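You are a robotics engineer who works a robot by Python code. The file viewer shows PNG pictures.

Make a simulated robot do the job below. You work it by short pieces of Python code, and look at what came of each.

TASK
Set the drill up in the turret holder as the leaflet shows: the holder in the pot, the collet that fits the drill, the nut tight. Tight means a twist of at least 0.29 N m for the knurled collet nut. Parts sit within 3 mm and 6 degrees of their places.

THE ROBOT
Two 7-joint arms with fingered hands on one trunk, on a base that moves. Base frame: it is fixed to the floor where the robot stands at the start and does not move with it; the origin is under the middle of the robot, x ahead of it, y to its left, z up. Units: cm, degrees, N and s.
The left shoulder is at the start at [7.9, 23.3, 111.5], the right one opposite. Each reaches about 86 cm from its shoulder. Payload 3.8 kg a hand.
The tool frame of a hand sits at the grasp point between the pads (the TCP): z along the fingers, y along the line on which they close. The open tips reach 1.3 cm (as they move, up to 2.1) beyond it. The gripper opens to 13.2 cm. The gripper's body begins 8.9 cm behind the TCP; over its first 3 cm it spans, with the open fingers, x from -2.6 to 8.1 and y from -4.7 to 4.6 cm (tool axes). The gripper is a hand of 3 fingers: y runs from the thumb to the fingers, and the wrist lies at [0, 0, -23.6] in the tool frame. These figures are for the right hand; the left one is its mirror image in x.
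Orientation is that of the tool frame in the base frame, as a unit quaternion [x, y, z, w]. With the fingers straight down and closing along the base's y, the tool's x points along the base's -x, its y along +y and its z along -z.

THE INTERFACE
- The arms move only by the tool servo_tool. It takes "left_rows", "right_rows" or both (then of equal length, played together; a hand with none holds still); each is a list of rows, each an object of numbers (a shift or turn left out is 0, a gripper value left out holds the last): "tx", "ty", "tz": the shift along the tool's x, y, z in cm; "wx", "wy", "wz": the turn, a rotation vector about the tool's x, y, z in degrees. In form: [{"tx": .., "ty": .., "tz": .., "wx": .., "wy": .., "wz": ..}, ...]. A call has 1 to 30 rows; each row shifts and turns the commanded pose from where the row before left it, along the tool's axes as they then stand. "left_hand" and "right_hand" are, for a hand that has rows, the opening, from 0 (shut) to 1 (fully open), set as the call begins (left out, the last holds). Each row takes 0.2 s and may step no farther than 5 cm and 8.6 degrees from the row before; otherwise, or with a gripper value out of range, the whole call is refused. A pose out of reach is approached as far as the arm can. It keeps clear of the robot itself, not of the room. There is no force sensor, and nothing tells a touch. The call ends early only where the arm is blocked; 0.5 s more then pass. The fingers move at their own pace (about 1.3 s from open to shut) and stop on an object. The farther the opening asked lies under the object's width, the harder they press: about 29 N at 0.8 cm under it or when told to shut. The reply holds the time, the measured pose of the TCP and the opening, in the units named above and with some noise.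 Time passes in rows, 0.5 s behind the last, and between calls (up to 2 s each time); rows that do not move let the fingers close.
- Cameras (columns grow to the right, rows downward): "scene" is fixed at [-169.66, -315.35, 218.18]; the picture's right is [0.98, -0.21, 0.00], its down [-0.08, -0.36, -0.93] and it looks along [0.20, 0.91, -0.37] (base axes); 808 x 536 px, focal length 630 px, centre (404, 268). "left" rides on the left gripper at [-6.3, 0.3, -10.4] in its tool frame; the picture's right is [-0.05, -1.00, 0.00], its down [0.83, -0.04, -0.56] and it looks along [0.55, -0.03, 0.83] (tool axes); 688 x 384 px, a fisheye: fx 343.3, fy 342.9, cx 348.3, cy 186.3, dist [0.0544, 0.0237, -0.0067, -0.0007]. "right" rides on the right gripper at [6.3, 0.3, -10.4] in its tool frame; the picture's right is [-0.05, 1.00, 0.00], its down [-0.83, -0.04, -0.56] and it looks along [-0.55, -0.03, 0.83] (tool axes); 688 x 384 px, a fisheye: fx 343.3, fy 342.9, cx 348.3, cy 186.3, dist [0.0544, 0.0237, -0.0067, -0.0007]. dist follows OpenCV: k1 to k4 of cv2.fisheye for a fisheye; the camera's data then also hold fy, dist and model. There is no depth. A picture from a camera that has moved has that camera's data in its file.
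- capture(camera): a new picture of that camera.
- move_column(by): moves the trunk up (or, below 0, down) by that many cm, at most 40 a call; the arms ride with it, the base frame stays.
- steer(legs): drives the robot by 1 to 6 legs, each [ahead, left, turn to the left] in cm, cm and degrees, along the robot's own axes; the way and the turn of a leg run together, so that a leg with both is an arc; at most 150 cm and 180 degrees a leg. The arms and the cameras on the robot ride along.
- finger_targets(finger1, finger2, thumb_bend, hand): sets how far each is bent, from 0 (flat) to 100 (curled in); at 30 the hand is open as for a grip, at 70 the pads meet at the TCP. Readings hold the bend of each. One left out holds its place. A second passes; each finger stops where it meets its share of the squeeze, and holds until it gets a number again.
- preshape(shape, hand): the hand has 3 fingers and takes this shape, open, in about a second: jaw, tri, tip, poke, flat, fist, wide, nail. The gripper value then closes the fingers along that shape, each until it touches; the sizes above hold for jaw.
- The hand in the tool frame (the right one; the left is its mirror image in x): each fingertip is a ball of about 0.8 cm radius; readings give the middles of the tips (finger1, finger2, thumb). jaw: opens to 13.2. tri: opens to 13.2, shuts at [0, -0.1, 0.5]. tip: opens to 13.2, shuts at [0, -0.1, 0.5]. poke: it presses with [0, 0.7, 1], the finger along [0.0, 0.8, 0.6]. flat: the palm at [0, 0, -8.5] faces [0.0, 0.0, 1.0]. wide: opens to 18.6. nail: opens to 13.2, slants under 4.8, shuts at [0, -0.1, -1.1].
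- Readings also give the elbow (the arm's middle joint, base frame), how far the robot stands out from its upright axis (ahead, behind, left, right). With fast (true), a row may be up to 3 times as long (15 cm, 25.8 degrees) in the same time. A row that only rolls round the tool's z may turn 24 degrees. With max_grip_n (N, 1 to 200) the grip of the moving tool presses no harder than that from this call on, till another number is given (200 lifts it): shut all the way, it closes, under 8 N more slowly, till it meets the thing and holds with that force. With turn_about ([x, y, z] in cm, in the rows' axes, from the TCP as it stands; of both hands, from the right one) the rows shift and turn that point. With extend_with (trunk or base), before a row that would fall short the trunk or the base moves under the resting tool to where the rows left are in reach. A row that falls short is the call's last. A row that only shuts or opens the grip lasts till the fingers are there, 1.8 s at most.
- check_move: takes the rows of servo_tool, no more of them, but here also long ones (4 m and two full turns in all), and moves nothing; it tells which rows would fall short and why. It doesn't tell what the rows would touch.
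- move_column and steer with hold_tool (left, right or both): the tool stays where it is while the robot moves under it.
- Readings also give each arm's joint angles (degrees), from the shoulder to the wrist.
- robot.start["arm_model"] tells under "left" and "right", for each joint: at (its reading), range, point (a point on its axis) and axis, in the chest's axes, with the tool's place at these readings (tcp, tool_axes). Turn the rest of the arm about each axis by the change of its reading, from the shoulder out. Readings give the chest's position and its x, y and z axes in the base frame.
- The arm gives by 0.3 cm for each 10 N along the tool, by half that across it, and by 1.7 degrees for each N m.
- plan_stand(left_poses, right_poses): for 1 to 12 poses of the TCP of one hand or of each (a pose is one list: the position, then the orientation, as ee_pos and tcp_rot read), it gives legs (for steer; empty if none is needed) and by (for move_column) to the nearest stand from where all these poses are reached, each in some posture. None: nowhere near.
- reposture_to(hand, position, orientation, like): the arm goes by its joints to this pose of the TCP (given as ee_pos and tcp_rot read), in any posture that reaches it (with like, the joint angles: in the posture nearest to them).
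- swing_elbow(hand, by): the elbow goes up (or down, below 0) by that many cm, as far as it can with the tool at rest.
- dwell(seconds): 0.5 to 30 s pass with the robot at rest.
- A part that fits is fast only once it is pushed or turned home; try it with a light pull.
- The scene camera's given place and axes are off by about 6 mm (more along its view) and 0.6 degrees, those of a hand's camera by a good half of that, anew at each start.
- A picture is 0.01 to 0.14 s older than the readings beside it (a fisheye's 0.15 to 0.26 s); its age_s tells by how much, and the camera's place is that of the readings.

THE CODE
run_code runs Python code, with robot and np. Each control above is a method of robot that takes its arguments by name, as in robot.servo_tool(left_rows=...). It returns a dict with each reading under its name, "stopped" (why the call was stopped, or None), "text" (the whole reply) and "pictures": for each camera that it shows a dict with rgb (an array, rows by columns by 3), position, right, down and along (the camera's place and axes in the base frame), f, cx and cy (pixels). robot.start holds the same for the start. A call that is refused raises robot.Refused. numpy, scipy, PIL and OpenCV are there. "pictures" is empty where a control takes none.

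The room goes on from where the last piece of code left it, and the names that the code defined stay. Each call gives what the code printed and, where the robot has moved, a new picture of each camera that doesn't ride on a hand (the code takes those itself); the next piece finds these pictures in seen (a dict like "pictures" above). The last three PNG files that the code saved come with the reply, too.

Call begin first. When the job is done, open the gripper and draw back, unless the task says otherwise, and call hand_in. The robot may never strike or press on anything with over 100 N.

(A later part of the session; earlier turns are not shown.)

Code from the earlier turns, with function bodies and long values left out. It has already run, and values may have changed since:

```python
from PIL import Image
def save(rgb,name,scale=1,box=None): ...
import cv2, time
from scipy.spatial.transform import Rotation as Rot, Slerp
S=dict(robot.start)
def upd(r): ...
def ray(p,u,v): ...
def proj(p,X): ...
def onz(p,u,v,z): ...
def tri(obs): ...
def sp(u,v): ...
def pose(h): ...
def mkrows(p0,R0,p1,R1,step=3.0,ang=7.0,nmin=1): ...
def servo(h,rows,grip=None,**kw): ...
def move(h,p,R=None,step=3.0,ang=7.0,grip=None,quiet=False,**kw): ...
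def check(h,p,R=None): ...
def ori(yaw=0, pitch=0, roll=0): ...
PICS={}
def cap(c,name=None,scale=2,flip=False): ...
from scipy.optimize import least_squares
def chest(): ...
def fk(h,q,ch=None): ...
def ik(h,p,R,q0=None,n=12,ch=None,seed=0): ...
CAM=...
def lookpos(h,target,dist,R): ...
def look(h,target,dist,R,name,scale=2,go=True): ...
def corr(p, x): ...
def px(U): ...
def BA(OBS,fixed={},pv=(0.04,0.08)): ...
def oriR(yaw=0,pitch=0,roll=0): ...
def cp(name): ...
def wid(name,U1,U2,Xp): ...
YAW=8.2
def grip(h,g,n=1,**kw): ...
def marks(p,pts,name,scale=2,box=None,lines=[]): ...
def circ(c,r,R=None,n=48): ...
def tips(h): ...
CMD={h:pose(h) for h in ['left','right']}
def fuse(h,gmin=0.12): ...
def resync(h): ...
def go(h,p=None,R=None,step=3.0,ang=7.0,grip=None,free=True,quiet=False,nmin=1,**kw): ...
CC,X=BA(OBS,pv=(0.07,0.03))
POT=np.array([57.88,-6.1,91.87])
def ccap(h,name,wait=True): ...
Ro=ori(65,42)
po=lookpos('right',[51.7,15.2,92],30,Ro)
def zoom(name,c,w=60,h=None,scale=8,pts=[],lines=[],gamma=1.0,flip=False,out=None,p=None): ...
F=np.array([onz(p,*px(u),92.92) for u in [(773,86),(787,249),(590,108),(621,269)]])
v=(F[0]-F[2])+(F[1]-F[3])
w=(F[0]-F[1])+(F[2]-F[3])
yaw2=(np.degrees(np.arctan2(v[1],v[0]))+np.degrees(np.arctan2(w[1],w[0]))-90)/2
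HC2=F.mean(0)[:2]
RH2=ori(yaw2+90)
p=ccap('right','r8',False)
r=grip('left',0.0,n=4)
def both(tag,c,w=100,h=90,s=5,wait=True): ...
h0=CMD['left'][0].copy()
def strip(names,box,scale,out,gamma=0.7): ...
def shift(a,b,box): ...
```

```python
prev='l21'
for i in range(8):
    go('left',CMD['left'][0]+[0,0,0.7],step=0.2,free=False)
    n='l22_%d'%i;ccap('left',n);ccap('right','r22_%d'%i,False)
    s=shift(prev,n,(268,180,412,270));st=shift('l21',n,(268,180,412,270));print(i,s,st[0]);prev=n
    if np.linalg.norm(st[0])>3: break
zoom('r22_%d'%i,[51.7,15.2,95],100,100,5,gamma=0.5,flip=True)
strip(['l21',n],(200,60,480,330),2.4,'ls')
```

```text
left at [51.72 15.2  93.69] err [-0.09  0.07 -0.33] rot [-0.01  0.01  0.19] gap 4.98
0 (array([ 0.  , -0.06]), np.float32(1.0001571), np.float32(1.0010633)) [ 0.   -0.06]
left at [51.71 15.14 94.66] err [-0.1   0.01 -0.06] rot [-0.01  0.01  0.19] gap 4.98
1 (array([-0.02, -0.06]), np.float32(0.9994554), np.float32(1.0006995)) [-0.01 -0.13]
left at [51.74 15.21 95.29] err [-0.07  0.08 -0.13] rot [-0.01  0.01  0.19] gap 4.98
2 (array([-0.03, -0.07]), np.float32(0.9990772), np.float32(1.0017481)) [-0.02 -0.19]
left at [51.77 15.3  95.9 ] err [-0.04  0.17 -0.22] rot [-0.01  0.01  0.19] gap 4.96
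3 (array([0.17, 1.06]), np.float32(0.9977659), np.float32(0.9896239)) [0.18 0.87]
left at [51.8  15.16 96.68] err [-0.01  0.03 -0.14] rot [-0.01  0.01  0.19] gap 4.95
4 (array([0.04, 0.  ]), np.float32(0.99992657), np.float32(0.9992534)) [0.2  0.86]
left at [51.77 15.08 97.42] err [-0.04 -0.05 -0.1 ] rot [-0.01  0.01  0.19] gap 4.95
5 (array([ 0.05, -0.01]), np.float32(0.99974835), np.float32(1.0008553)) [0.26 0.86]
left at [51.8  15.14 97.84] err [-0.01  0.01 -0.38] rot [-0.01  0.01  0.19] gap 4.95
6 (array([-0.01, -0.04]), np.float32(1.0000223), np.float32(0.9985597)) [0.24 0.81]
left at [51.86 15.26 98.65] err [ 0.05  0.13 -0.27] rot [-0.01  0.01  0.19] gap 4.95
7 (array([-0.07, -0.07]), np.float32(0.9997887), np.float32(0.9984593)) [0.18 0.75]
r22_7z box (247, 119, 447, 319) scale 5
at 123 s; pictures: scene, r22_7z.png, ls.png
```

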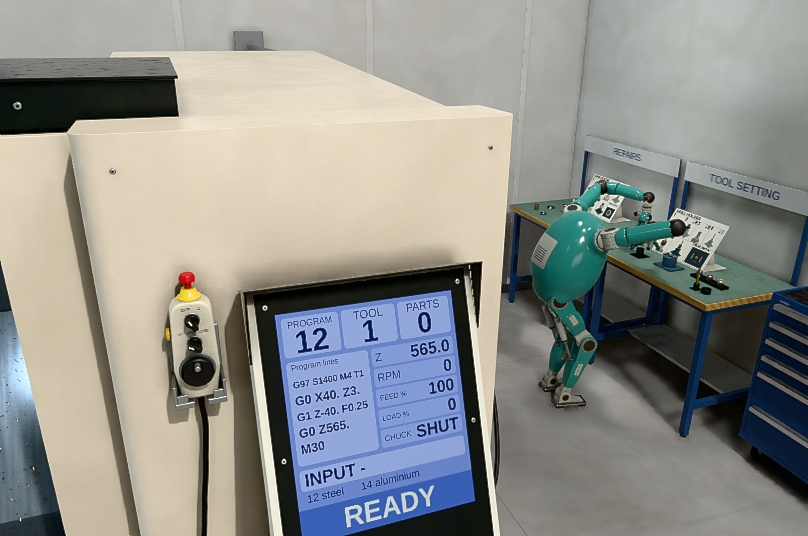

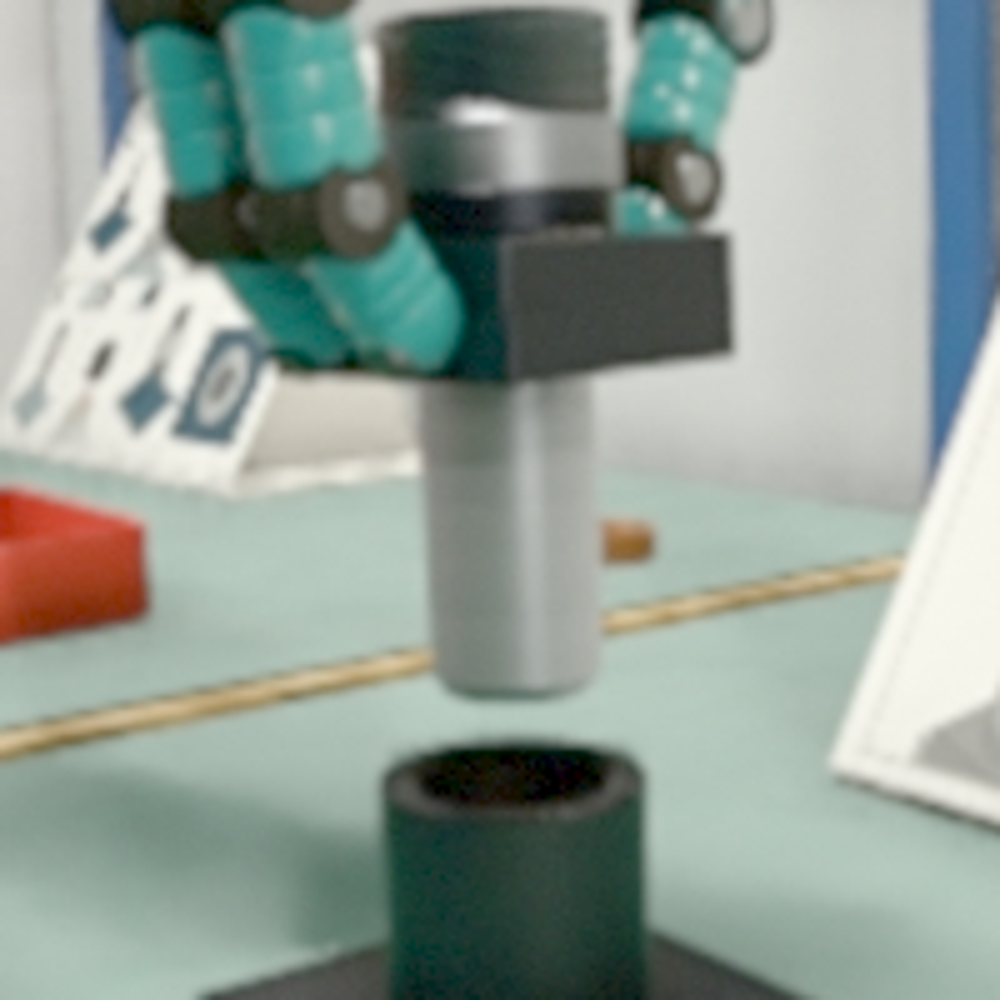

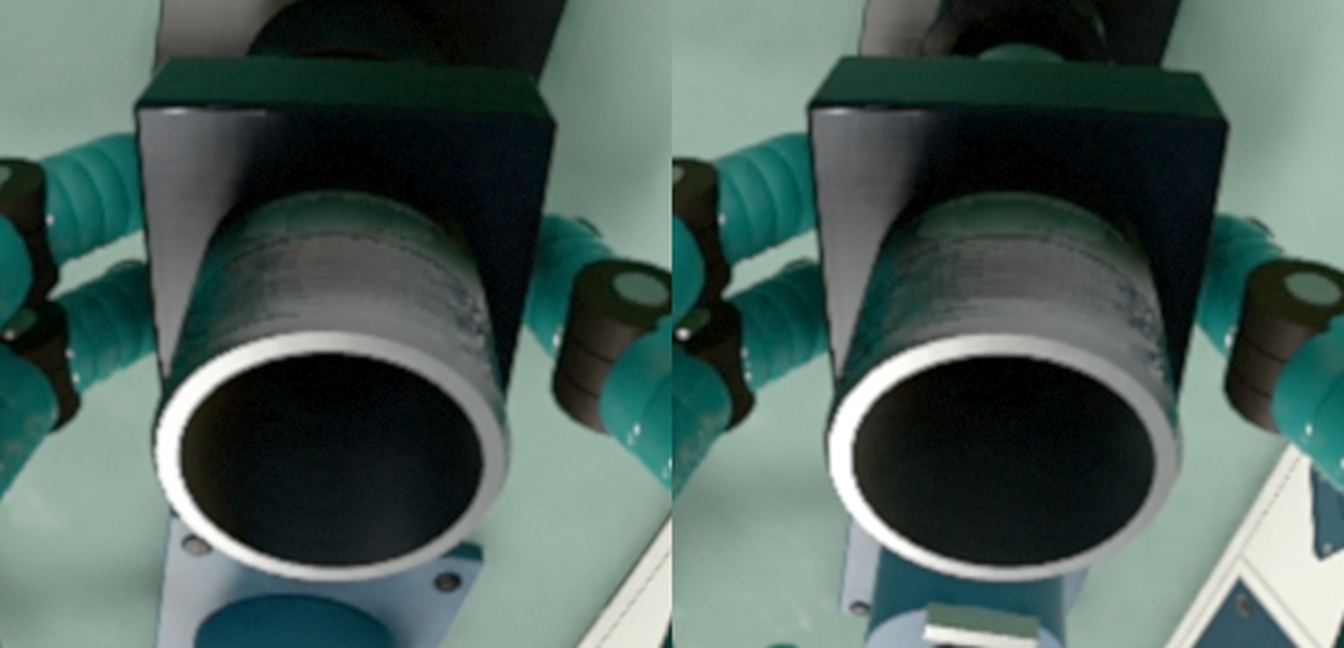

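```python
from scipy.ndimage import map_coordinates, gaussian_filter
MNT={}
for h in ['left','right']:
    rs=[Rot.from_matrix(p['tcp'][1].as_matrix().T@np.array([p[k] for k in ['right','down','along']]).T) for n,p in PICS.items() if n[0]==h[0] and p.get('tcp') is not None]
    MNT[h]=(CAM[h][0],Rot.concatenate(rs).mean())
def camat(name,p=None,R=None):
    h={'l':'left','r':'right'}[name[0]];q=dict(PICS[name])
    if p is None:p=np.zeros(3);R=Rot.identity()
    q['position']=np.array(p)+R.apply(MNT[h][0]);q['right'],q['down'],q['along']=(R*MNT[h][1]).as_matrix().T
    return corr(q,CC[h[0]])
def silh(cam,c0,c1,r0,r1=None,n=10):
    r1=r0 if r1 is None else r1
    c0=np.array(c0,float);c1=np.array(c1,float);a=(c1-c0)/np.linalg.norm(c1-c0);out=[]
    for s in (1,-1):
        L=[]
        for t in np.linspace(0,1,n):
            c=c0+t*(c1-c0);r=r0+t*(r1-r0);d=cam['position']-c;d=d-a*(d@a);D=np.linalg.norm(d);d/=D
            L.append(c+r*(d*r/D+s*np.cross(a,d)*np.sqrt(1-(r/D)**2)))
        out.append(np.array(L))
    return out
def seg(a,b,n=10,m=0.1): return np.array([np.array(a)+(np.array(b)-np.array(a))*t for t in np.linspace(m,1-m,n)])
def edgefit(model,x0,sig,its=(5,3,2,1.5),verbose=True,thr=0.02):
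    # model(x)-> list of (cam, Nx3 polyline)
    x=np.array(x0,float);G={}
    for w in its:
        T=[]
        for cam,L in model(x):
            key=id(cam['rgb'])
            if key not in G: G[key]=[gaussian_filter((np.asarray(cam['rgb'])[...,k]/255.)**0.8,0.5) for k in range(3)]
            u=proj(cam,L);t=np.gradient(u,axis=0);nn=np.c_[-t[:,1],t[:,0]];nn/=np.linalg.norm(nn,axis=1)[:,None]+1e-9
            s=np.arange(-w-0.5,w+0.51,0.1);pts=u[:,None,:]+s[None,:,None]*nn[:,None,:]
            prof=np.array([map_coordinates(g,[pts[...,1],pts[...,0]],order=3,mode='nearest') for g in G[key]])
            gr=np.linalg.norm(prof[:,:,10:]-prof[:,:,:-10],axis=0);s2=s[5:-5][:gr.shape[1]]
            k=(gr*np.exp(-(s2/(1.5*w))**2)).argmax(1);ok=(gr.max(1)>thr)&(k>0)&(k<len(s2)-1)
            T.append((u+s2[k][:,None]*nn,nn,ok))
        def f(x):
            return np.concatenate([(((proj(cam,L)-q)*nn).sum(1)*ok)/0.5 for (cam,L),(q,nn,ok) in zip(model(x),T)]+[(x-x0)/sig])
        r=least_squares(f,x,loss='soft_l1');x=r.x
    if verbose: print('fit',x,'sd',np.sqrt(np.diag(np.linalg.inv(r.jac.T@r.jac))),'rms px',round(float(np.sqrt(np.mean(r.fun**2))*0.5),2),'n',sum(t[2].sum() for t in T))
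    return x
def show(name,cam,lines,c,w=100,h=None,scale=4,gamma=0.6,flip=False,out=None,pts=[]):
    zoom(name,c,w,h,scale,pts=pts,lines=lines,gamma=gamma,flip=flip,out=out,p=cam)
def rv(x): return Rot.from_rotvec(np.radians(x))
# holder frame: origin at flange top centre, axes like the tool's (z toward the shank)
def holder_l(cam,o,R,hr=3.68,a=2.7):
    T=lambda v:o+R.apply(v)
    return [T(circ([0,0,-hr],1.62)),T(circ([0,0,-hr],1.9)),T(seg([-a,-a,0],[-a,a,0])),T(seg([-a,a,0],[0.5,a,0])),T(seg([-a,-a,0],[0.5,-a,0])),T(seg([-a,-a,2],[-a,a,2]))]
cl=camat('l22_7');pl,Rl=CMD['left'][0]-[0,0,0.2],pose('left')[1]
cr=camat('r22_7',CMD['right'][0],pose('right')[1])
def m(x):
    o=x[:3];R=rv(x[3:6]);ow=pl+Rl.apply(o)+x[6:9];Rw=Rl*R
    return [(cl,L) for L in holder_l(cl,o,R,x[10])]+[(cr,L) for L in silh(cr,ow+Rw.apply([0,0,2.5]),ow+Rw.apply([0,0,6.8]),x[9],n=20)]
xh=edgefit(m,[0,-0.1,-0.5,0,0,0,0,0,0,1.48,3.68],[.5,.5,.5,5,5,5,.15,.15,.15,.1,.1],its=(8,5,3,2,1.5))
show('l22_7',cl,[L for c,L in m(xh) if c is cl],[340,190],130,130,4)
show('r22_7',cr,[L for c,L in m(xh) if c is cr]+[circ(pl+Rl.apply(xh[:3]+rv(xh[3:6]).apply([0,0,7.5]))+xh[6:9],1.3)],[51.7,15.2,95],100,100,5,flip=True)
```

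```text
fit [-0.23 -0.14 -0.74  0.68 -0.37 -0.22  0.07 -0.03  0.    1.47  3.69] sd [0.01 0.   0.01 0.09 0.08 0.21 0.07 0.14 0.15 0.01 0.01] rms px 0.42 n 174
l22_7z box (210, 60, 470, 320) scale 4
r22_7z box (246, 120, 446, 320) scale 5
at 123 s; pictures: l22_7z.png, r22_7z.png
```

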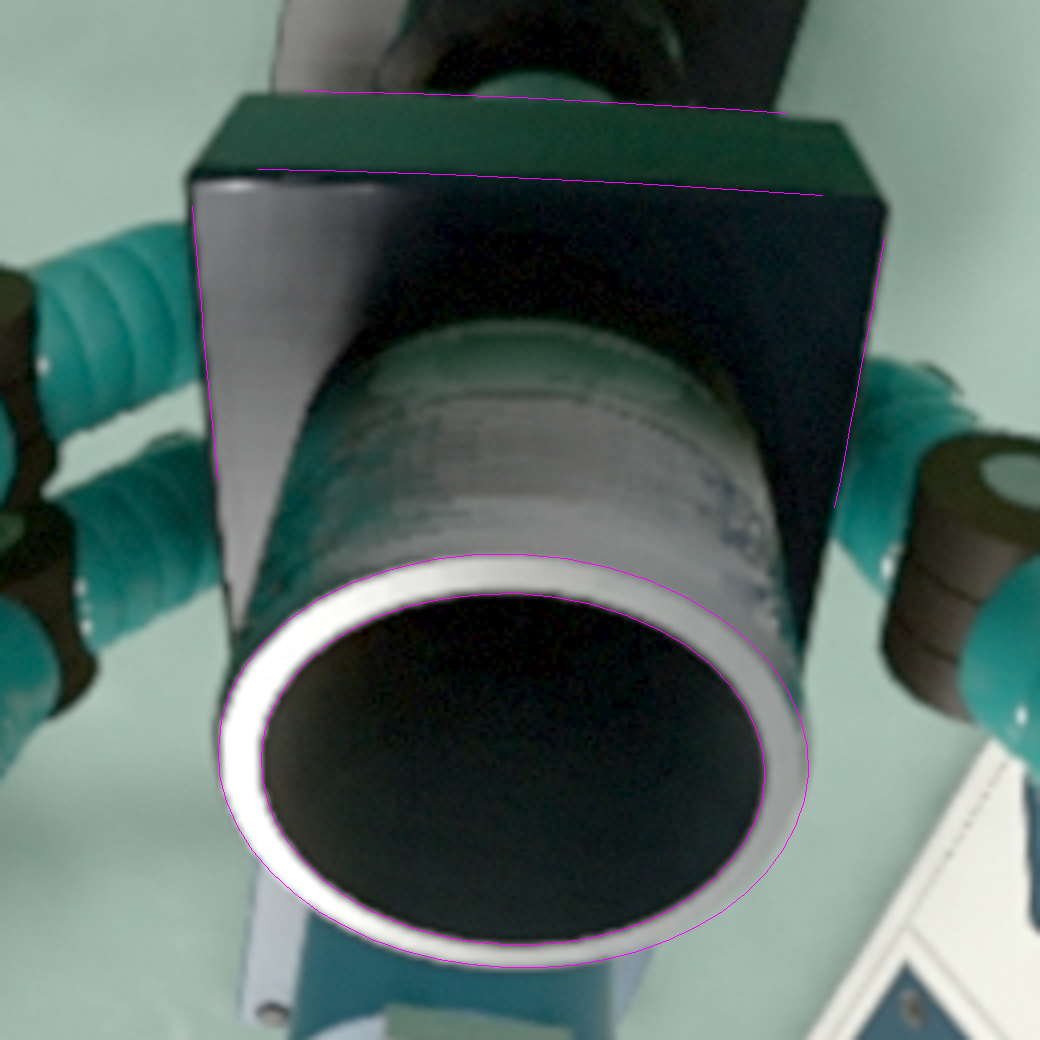

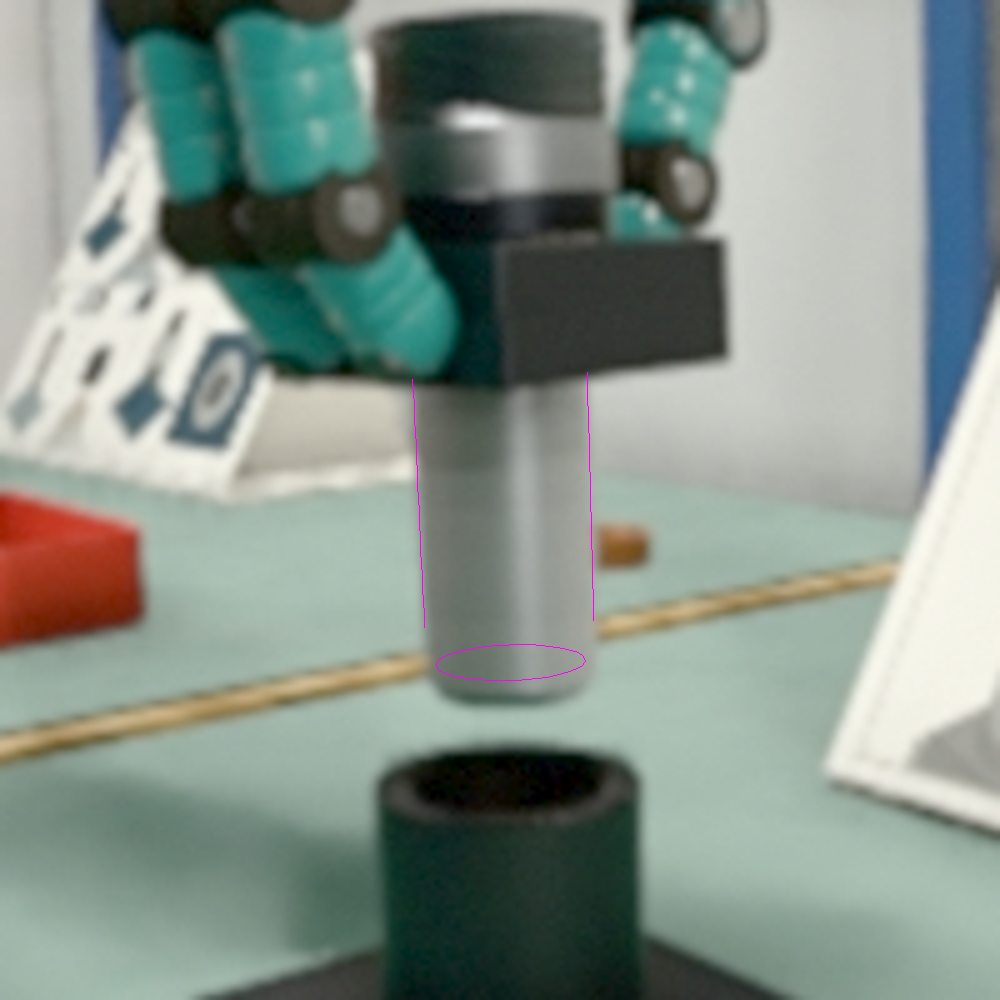

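```python
Ro=ori(45,42);po=lookpos('right',POT+[0,0,2.5],30,Ro);print(po)
go('right',[43,-8,101],ori(55,42))
go('right',po,Ro)
print(S['right_joint angles'])
oH=np.array([-0.12,-0.15,-0.55]);RHo=rv(xh[3:6])
Rt=ori(YAW+90)*RHo.inv()
def tcp_for(obj,R,o): return np.array(obj)-R.apply(o)
go('left',CMD['left'][0]+[0,0,3.2],step=0.3,free=False)
pt=tcp_for([*POT[:2],102.6],Rt,oH);print(pt)
go('left',pt,Rt,step=0.8,ang=1,free=False)
ccap('left','l23');ccap('right','r23',False);print(shift('l21','l23',(268,180,412,270)))
marks(cp('l23'),[X[k] for k in 'ABCDH'],'l23')
zoom('r23',POT+[0,0,3],110,100,5,gamma=0.6,flip=True,lines=[circ(POT,1.57)],pts=[X[k] for k in 'ABCDH'])
```

```text
[ 45.18 -18.04  98.25]
right at [ 43.1   -8.03 100.96] err [ 0.1  -0.03 -0.04] rot [ 0.28 -0.04  0.21] gap 13.2
right at [ 45.22 -18.27  98.14] err [ 0.04 -0.23 -0.11] rot [0.22 0.19 0.22] gap 13.2
[127.5, 104.1, -98.9, 139.3, -91.4, 39.2, 111.5]
left at [ 51.76  15.18 101.87] err [-0.05  0.05 -0.25] rot [-0.01  0.01  0.19] gap 4.9
[ 57.74  -6.24 102.05]
left at [ 57.73  -6.26 101.95] err [-0.01 -0.02 -0.1 ] rot [-0.08  0.15  0.29] gap 4.9
(array([3.12, 0.33]), np.float32(0.9884132), np.float32(0.9777063))
r23z box (236, 92, 456, 292) scale 5
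at 135 s; pictures: scene, l23.png, r23z.png
```

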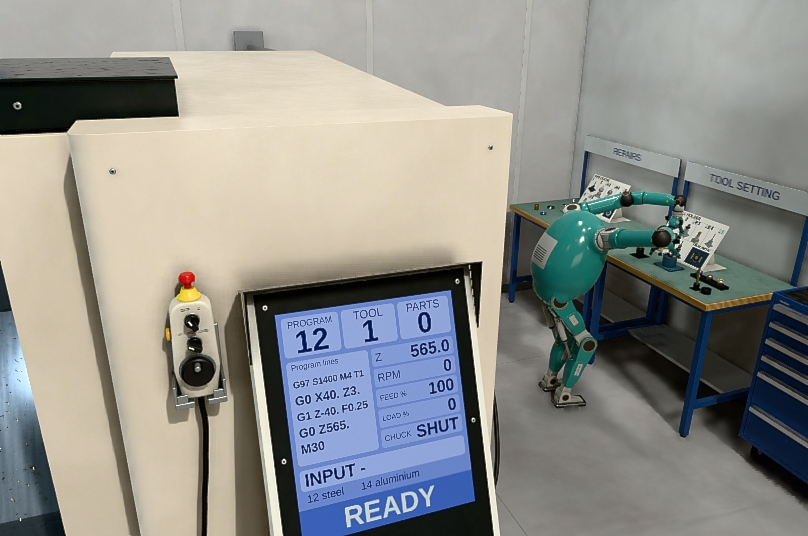

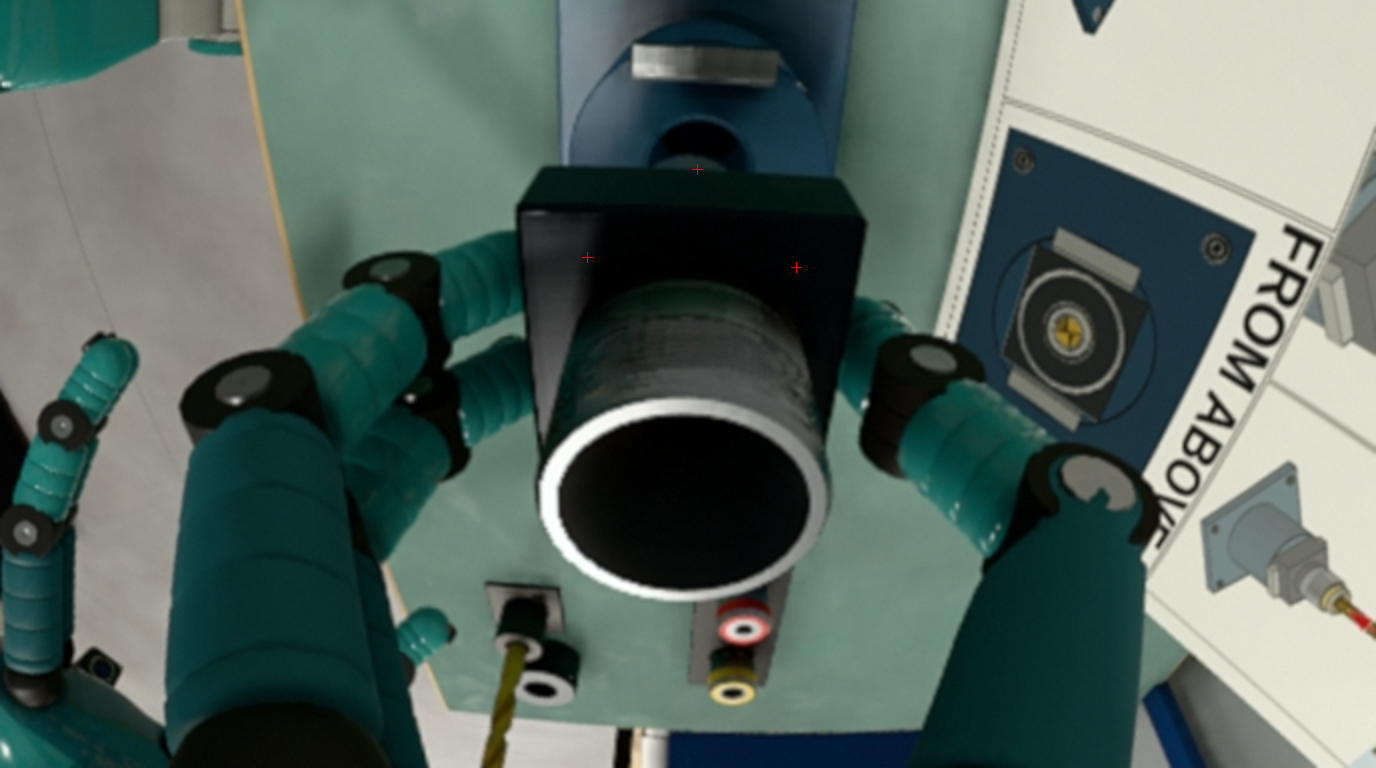

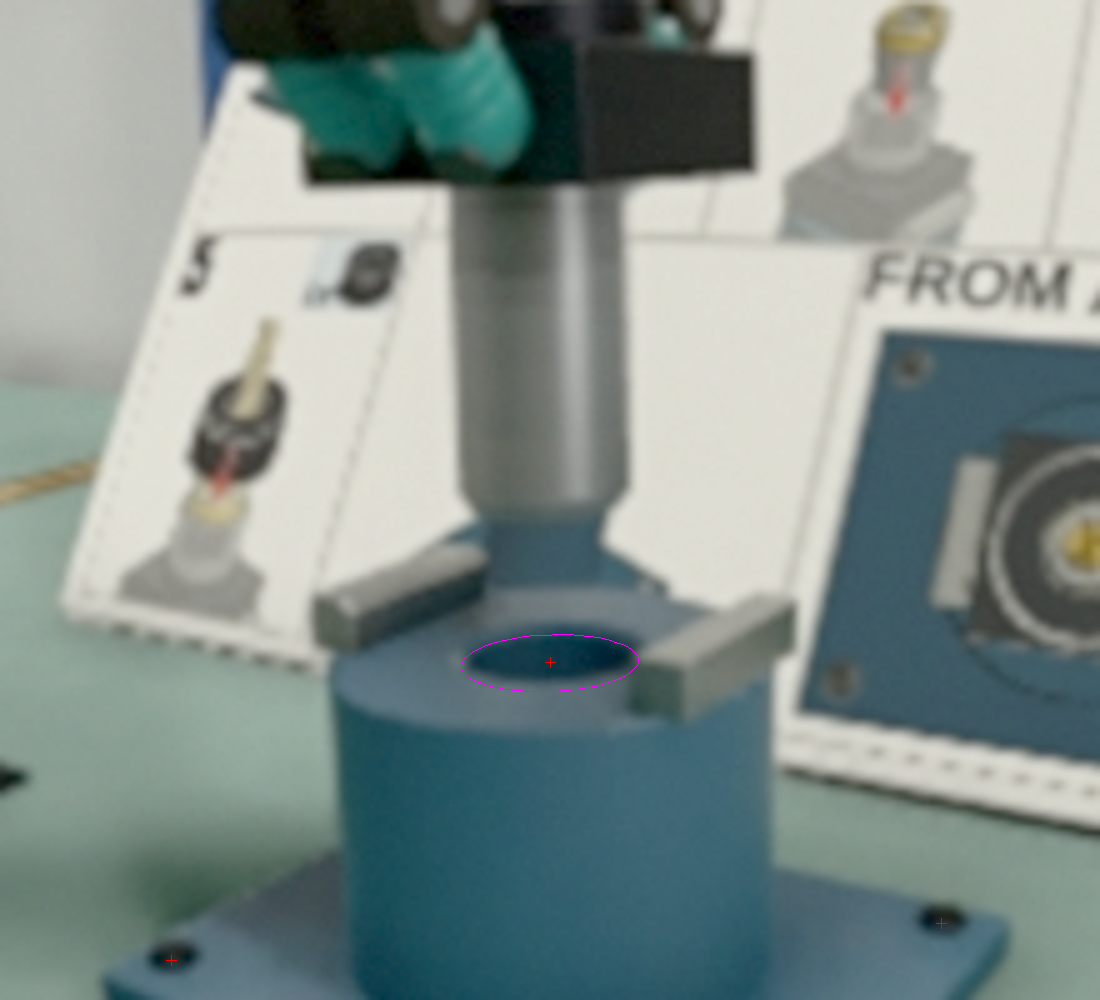

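```python
RP=Rot.from_euler('z',YAW,degrees=True)
def arc(c,r,a0,a1,R=None,n=24):
    a=np.radians(np.linspace(a0,a1,n));v=np.c_[r*np.cos(a),r*np.sin(a),0*a]
    return np.array(c)+(R.apply(v) if R is not None else v)
def shifted(cam,d): q=dict(cam);q['position']=cam['position']+d;return q
# pot model refinement from earlier views
views=['l4','l5','l6','l7','l8','l9','l10','l11','r7']
cams={v:cp(v) for v in views}
def potlines(cam,c,ro,rh):
    d=cam['position']-c;az=np.degrees(np.arctan2(d[1],d[0]))
    return silh(cam,c-[0,0,0.4],c-[0,0,4.5],ro,n=8)+[circ(c-[0,0,0.2],rh,n=24)]
def m(x): return [(cams[v],L) for v in ['l5','l6','l9','l11','l10'] for L in potlines(cams[v],x[:3],x[3],x[4])]
xp=edgefit(m,[*POT,3.9,1.57],[.2,.2,.2,.5,.2],its=(5,3,2))
pl,Rl=CMD['left'][0]-[0,0,0.2],pose('left')[1]
cl=camat('l23');cr=camat('r23',CMD['right'][0],pose('right')[1]);clw=camat('l23',pl,Rl)
def m(x):
    o=x[:3];R=rv(x[3:6]);ow=pl+x[6:9]+Rl.apply(o);Rw=Rl*R;c2=shifted(cr,x[9:12]);c3=shifted(clw,x[6:9])
    return [(cl,o+(L-o)*x[12]) for L in holder_l(cl,o,R,3.69)]+[(c2,L) for L in silh(c2,ow+Rw.apply([0,0,2.5]),ow+Rw.apply([0,0,6.8]),1.48,n=20)+silh(c2,POT-[0,0,0.5],POT-[0,0,4.5],xp[3],n=12)]+[(c3,arc(POT,xp[3],10,50,RP)),(c3,arc(POT,xp[3],130,170,RP)),(c3,arc(POT-[0,0,.2],xp[4],10,170,RP))]
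xh=edgefit(m,[-0.12,-0.15,-0.55,0.7,0,0,0,0,0,0,0,0,1.015],[.3,.3,.3,5,5,5,.15,.15,.15,.15,.15,.15,.01],its=(6,4,3,2,1.5))
ow=pl+xh[6:9]+Rl.apply(xh[:3]);Rw=Rl*rv(xh[3:6]);print('flange top',ow,'bottom',ow+Rw.apply([0,0,7.6]),'rot',np.degrees((Rw*ori(YAW+90).inv()).as_rotvec()))
M=m(xh)
show('r23',shifted(cr,xh[9:12]),[L for c,L in M if c['rgb'] is cr['rgb']],POT+[0,0,3],110,100,5,flip=True)
show('l23',shifted(clw,xh[6:9]),[L for c,L in M[-3:]]+[pl+xh[6:9]+Rl.apply(L) for c,L in M[:6]]+[circ(ow+Rw.apply([0,0,7.3]),1.48)],[340,160],130,150,3.5)
```

```text
fit [57.85 -6.08 92.1   3.91  1.52] sd [0.01 0.01 0.01 0.01 0.01] rms px 0.73 n 201
fit [-0.18 -0.19 -0.62 -0.07 -0.69 -0.06 -0.06 -0.23 -0.76 -0.03 -0.12  0.
  1.01] sd [0.02 0.   0.03 0.09 0.07 0.2  0.01 0.01 0.05 0.05 0.04 0.15 0.  ] rms px 0.44 n 264
flange top [ 57.86  -6.26 101.7 ] bottom [57.73 -6.24 94.1 ] rot [0.13 0.94 0.13]
r23z box (236, 93, 456, 293) scale 5
l23z box (210, 10, 470, 310) scale 3.5
at 135 s; pictures: r23z.png, l23z.png
```

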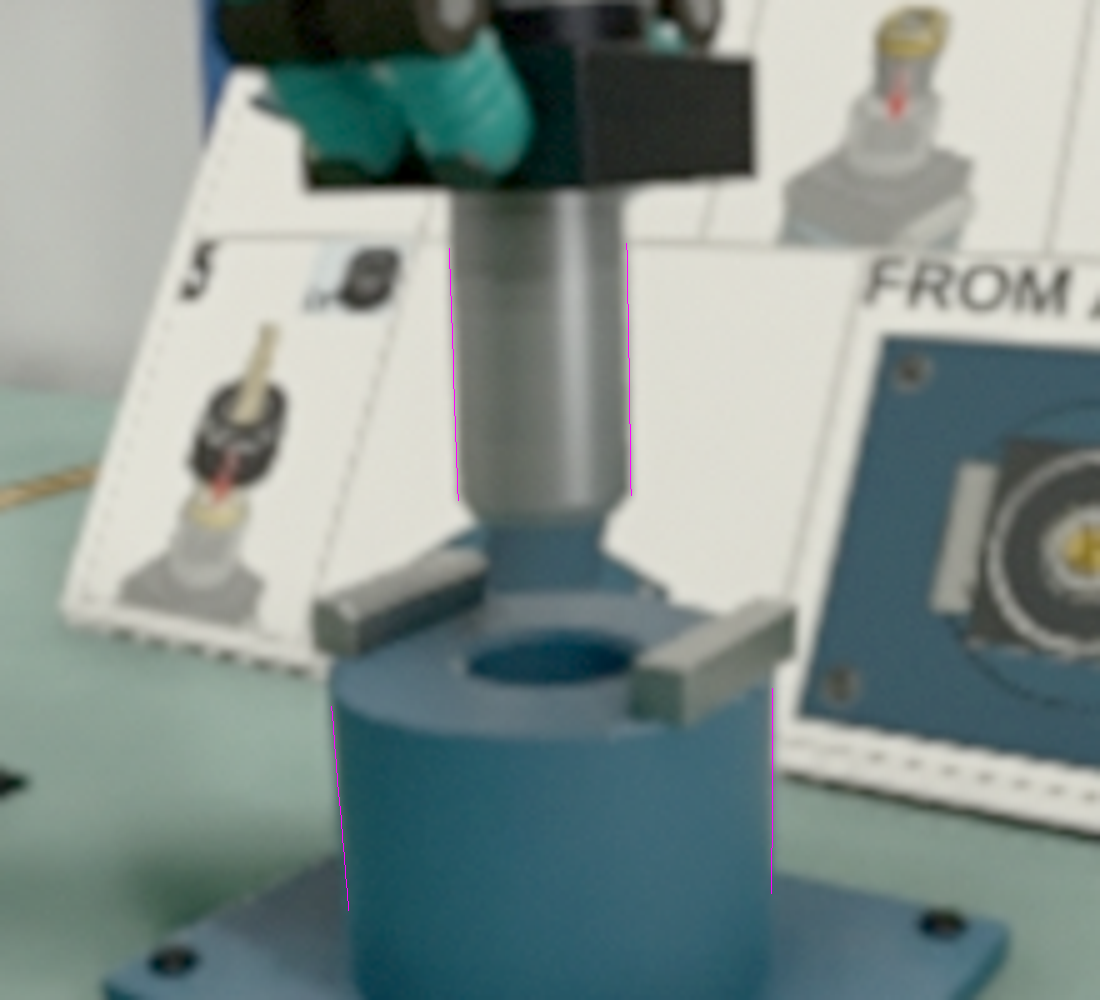

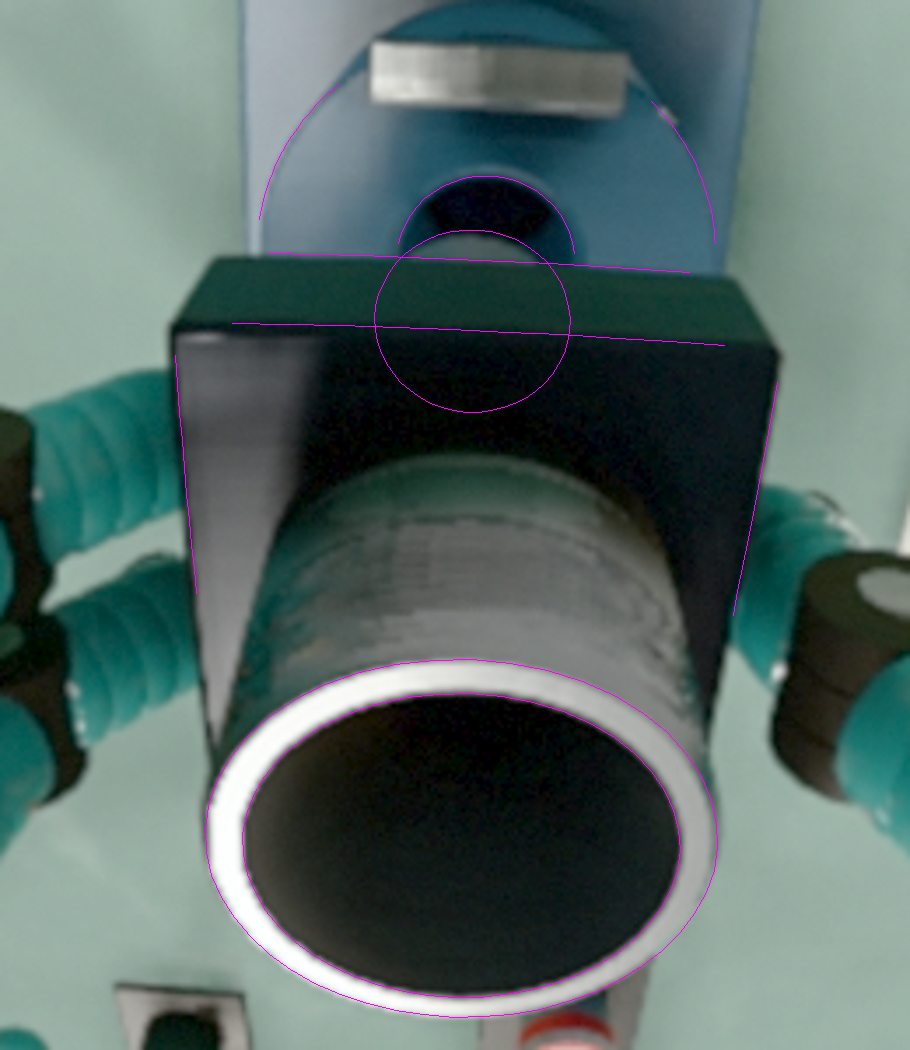

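```python
Rn=rv([-0.1,-0.9,-0.1])*CMD['left'][1]
go('left',CMD['left'][0]+[0.02,0.09,-2.1],Rn,step=0.3,free=False)
ccap('left','l24');ccap('right','r24',False);print(shift('l23','l24',(268,180,412,270)))
cr=camat('r24',CMD['right'][0],pose('right')[1])
show('r24',shifted(cr,xh[9:12]),[],POT+[0,0,2],70,60,8,flip=True)
strip(['l23','l24'],(230,0,460,320),3,'ls')
```

```text
left at [57.82 -6.18 99.88] err [ 0.06 -0.03 -0.07] rot [-0.24  0.06  0.4 ] gap 4.9
(array([ 0.07, -0.04]), np.float32(0.99988407), np.float32(1.0029514))
r24z box (276, 122, 416, 242) scale 8
at 137 s; pictures: scene, r24z.png, ls.png
```

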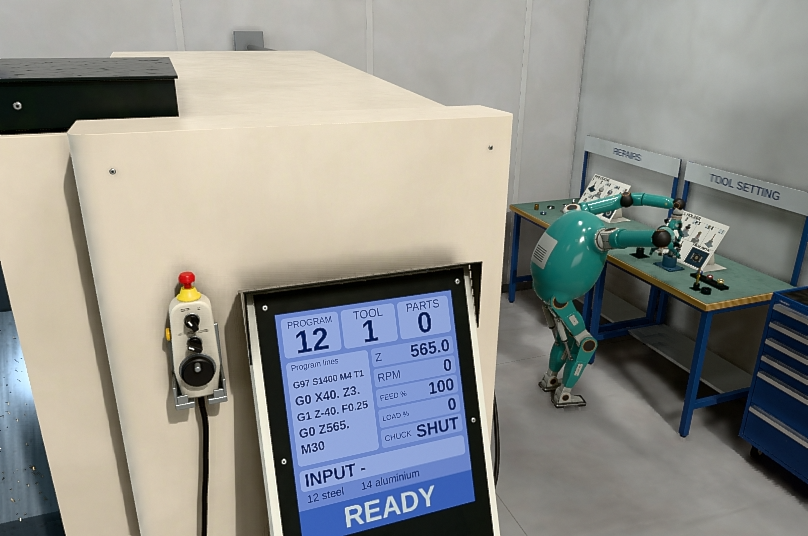

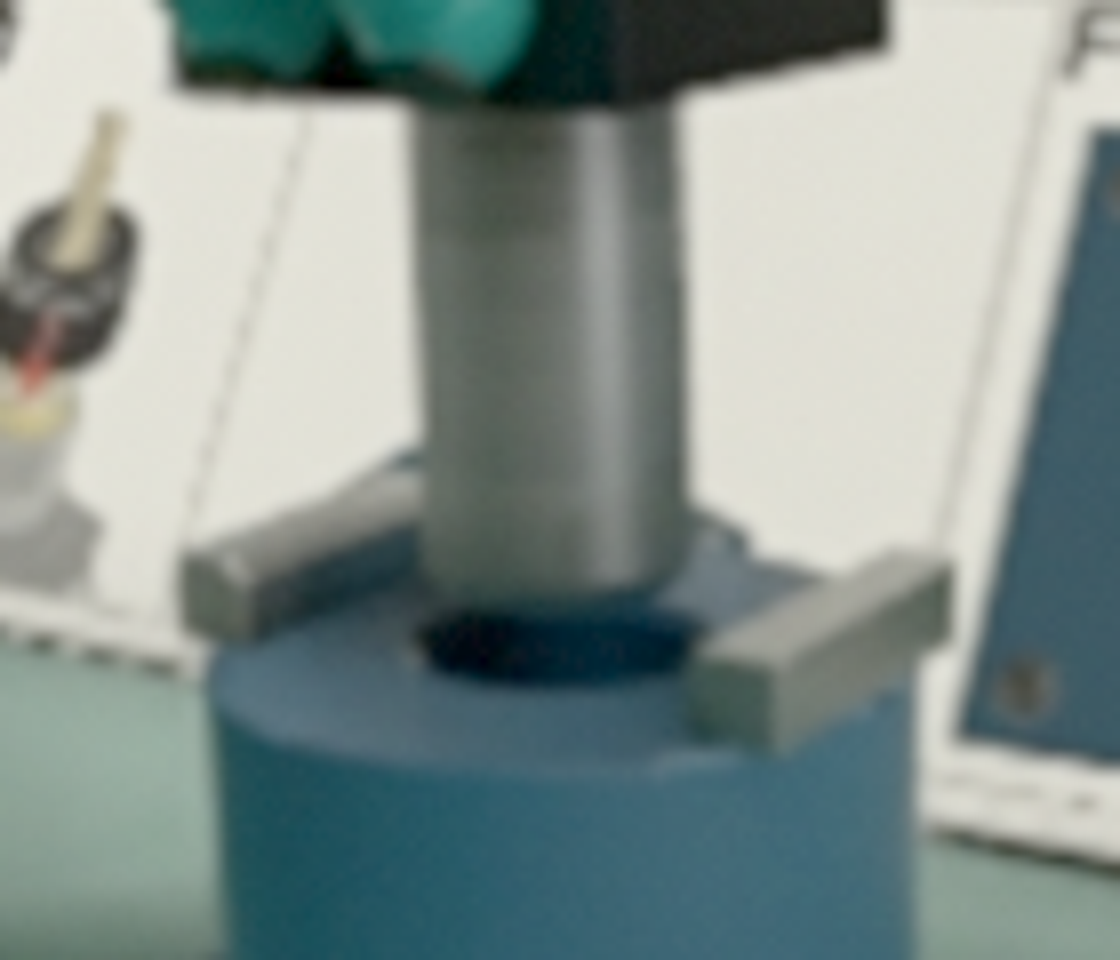

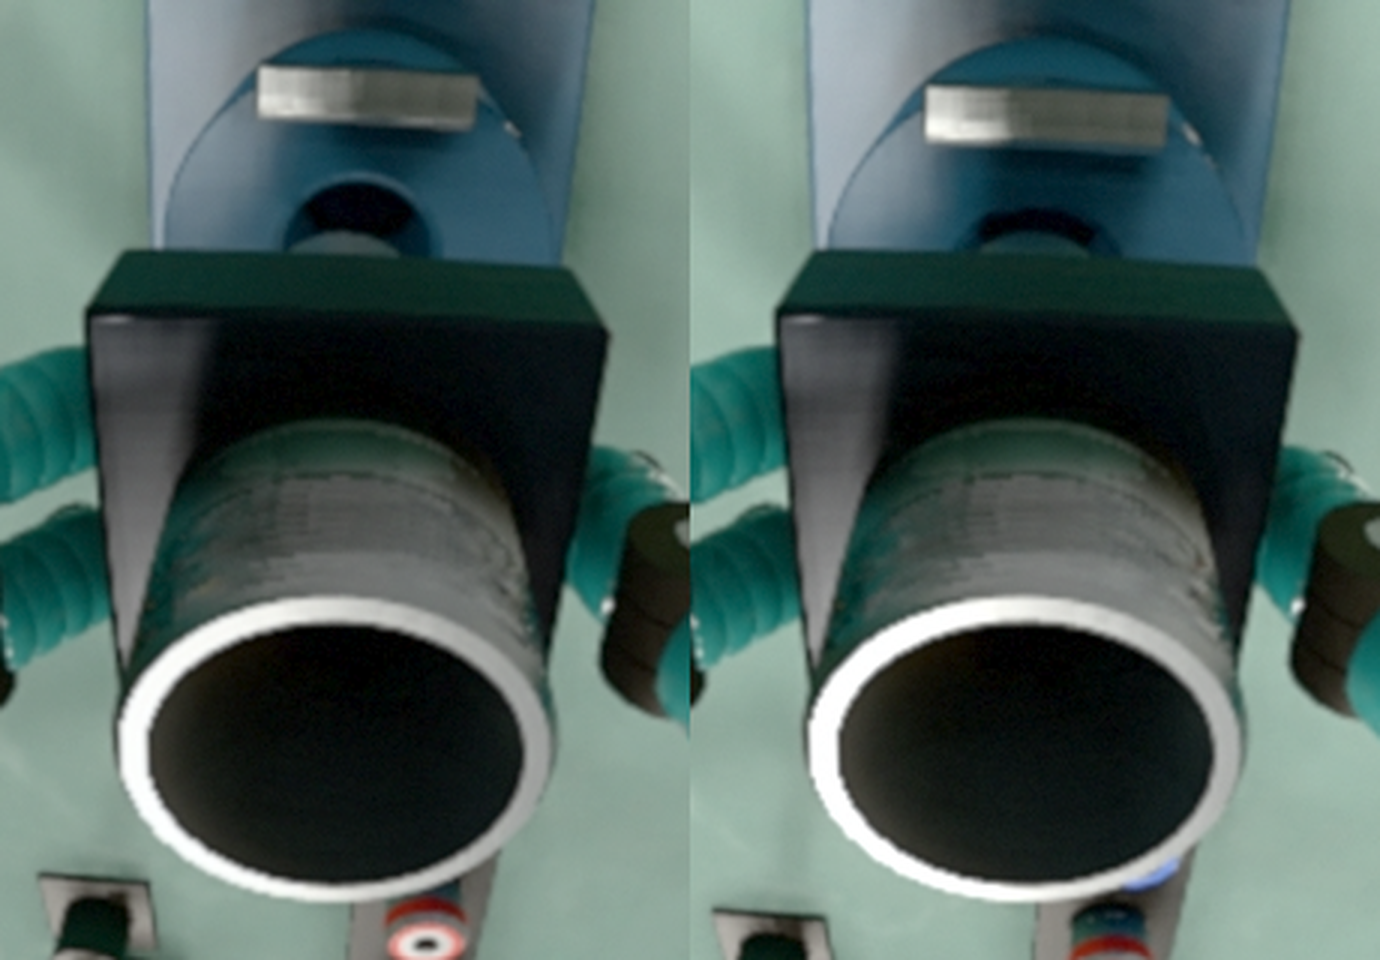

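```python
go('left',CMD['left'][0]+[0.05,0,0],free=False)
for i in range(7):
    r=go('left',CMD['left'][0]+[0,0,-0.7],step=0.2,free=False)
    n='l25_%d'%i;ccap('left',n);ccap('right','r25_%d'%i,False)
    st=shift('l24',n,(268,180,412,270));print(i,st)
    if np.linalg.norm(st[0])>6 or S['left_ee_pos'][2]-CMD['left'][0][2]>0.45: break
cr=camat('r25_%d'%i,CMD['right'][0],pose('right')[1])
show('r25_%d'%i,cr,[],POT+[0,0,2],80,70,7,flip=True)
strip(['l24',n],(230,0,460,320),3,'ls')
```

```text
left at [57.84 -6.06 99.73] err [ 0.03  0.09 -0.22] rot [-0.25  0.22  0.39] gap 4.9
left at [57.74 -6.27 99.06] err [-0.07 -0.12 -0.19] rot [-0.24  0.06  0.4 ] gap 4.9
0 (array([-0.04, -0.05]), np.float32(0.9998872), np.float32(0.9993574))
left at [57.78 -6.17 98.35] err [-0.03 -0.02 -0.2 ] rot [-0.23  0.06  0.47] gap 4.9
1 (array([-0.11,  0.3 ]), np.float32(0.9988217), np.float32(0.99473697))
left at [57.91 -6.14 97.72] err [ 0.1   0.01 -0.13] rot [-0.23  0.06  0.47] gap 4.9
2 (array([-0.08, -0.13]), np.float32(0.9993756), np.float32(0.99826175))
left at [57.81 -6.14 96.97] err [-0.    0.01 -0.18] rot [-0.24  0.06  0.4 ] gap 4.9
3 (array([-0.13,  0.47]), np.float32(0.99618196), np.float32(0.992525))
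left at [57.92 -6.17 96.4 ] err [ 0.11 -0.02 -0.05] rot [-0.08  0.23  0.4 ] gap 4.9
4 (array([-0.16,  1.46]), np.float32(0.99604803), np.float32(0.98201644))
left at [57.91 -6.21 95.57] err [ 0.1  -0.06 -0.18] rot [-0.16  0.15  0.31] gap 4.9
5 (array([-0.43,  1.1 ]), np.float32(0.9937605), np.float32(0.9791669))
left at [57.8  -6.15 95.09] err [-0.01  0.    0.04] rot [-0.23  0.06  0.23] gap 4.9
6 (array([-0.24, -0.21]), np.float32(0.99523795), np.float32(0.993457))
r25_6z box (265, 111, 425, 251) scale 7
at 150 s; pictures: scene, r25_6z.png, ls.png
```

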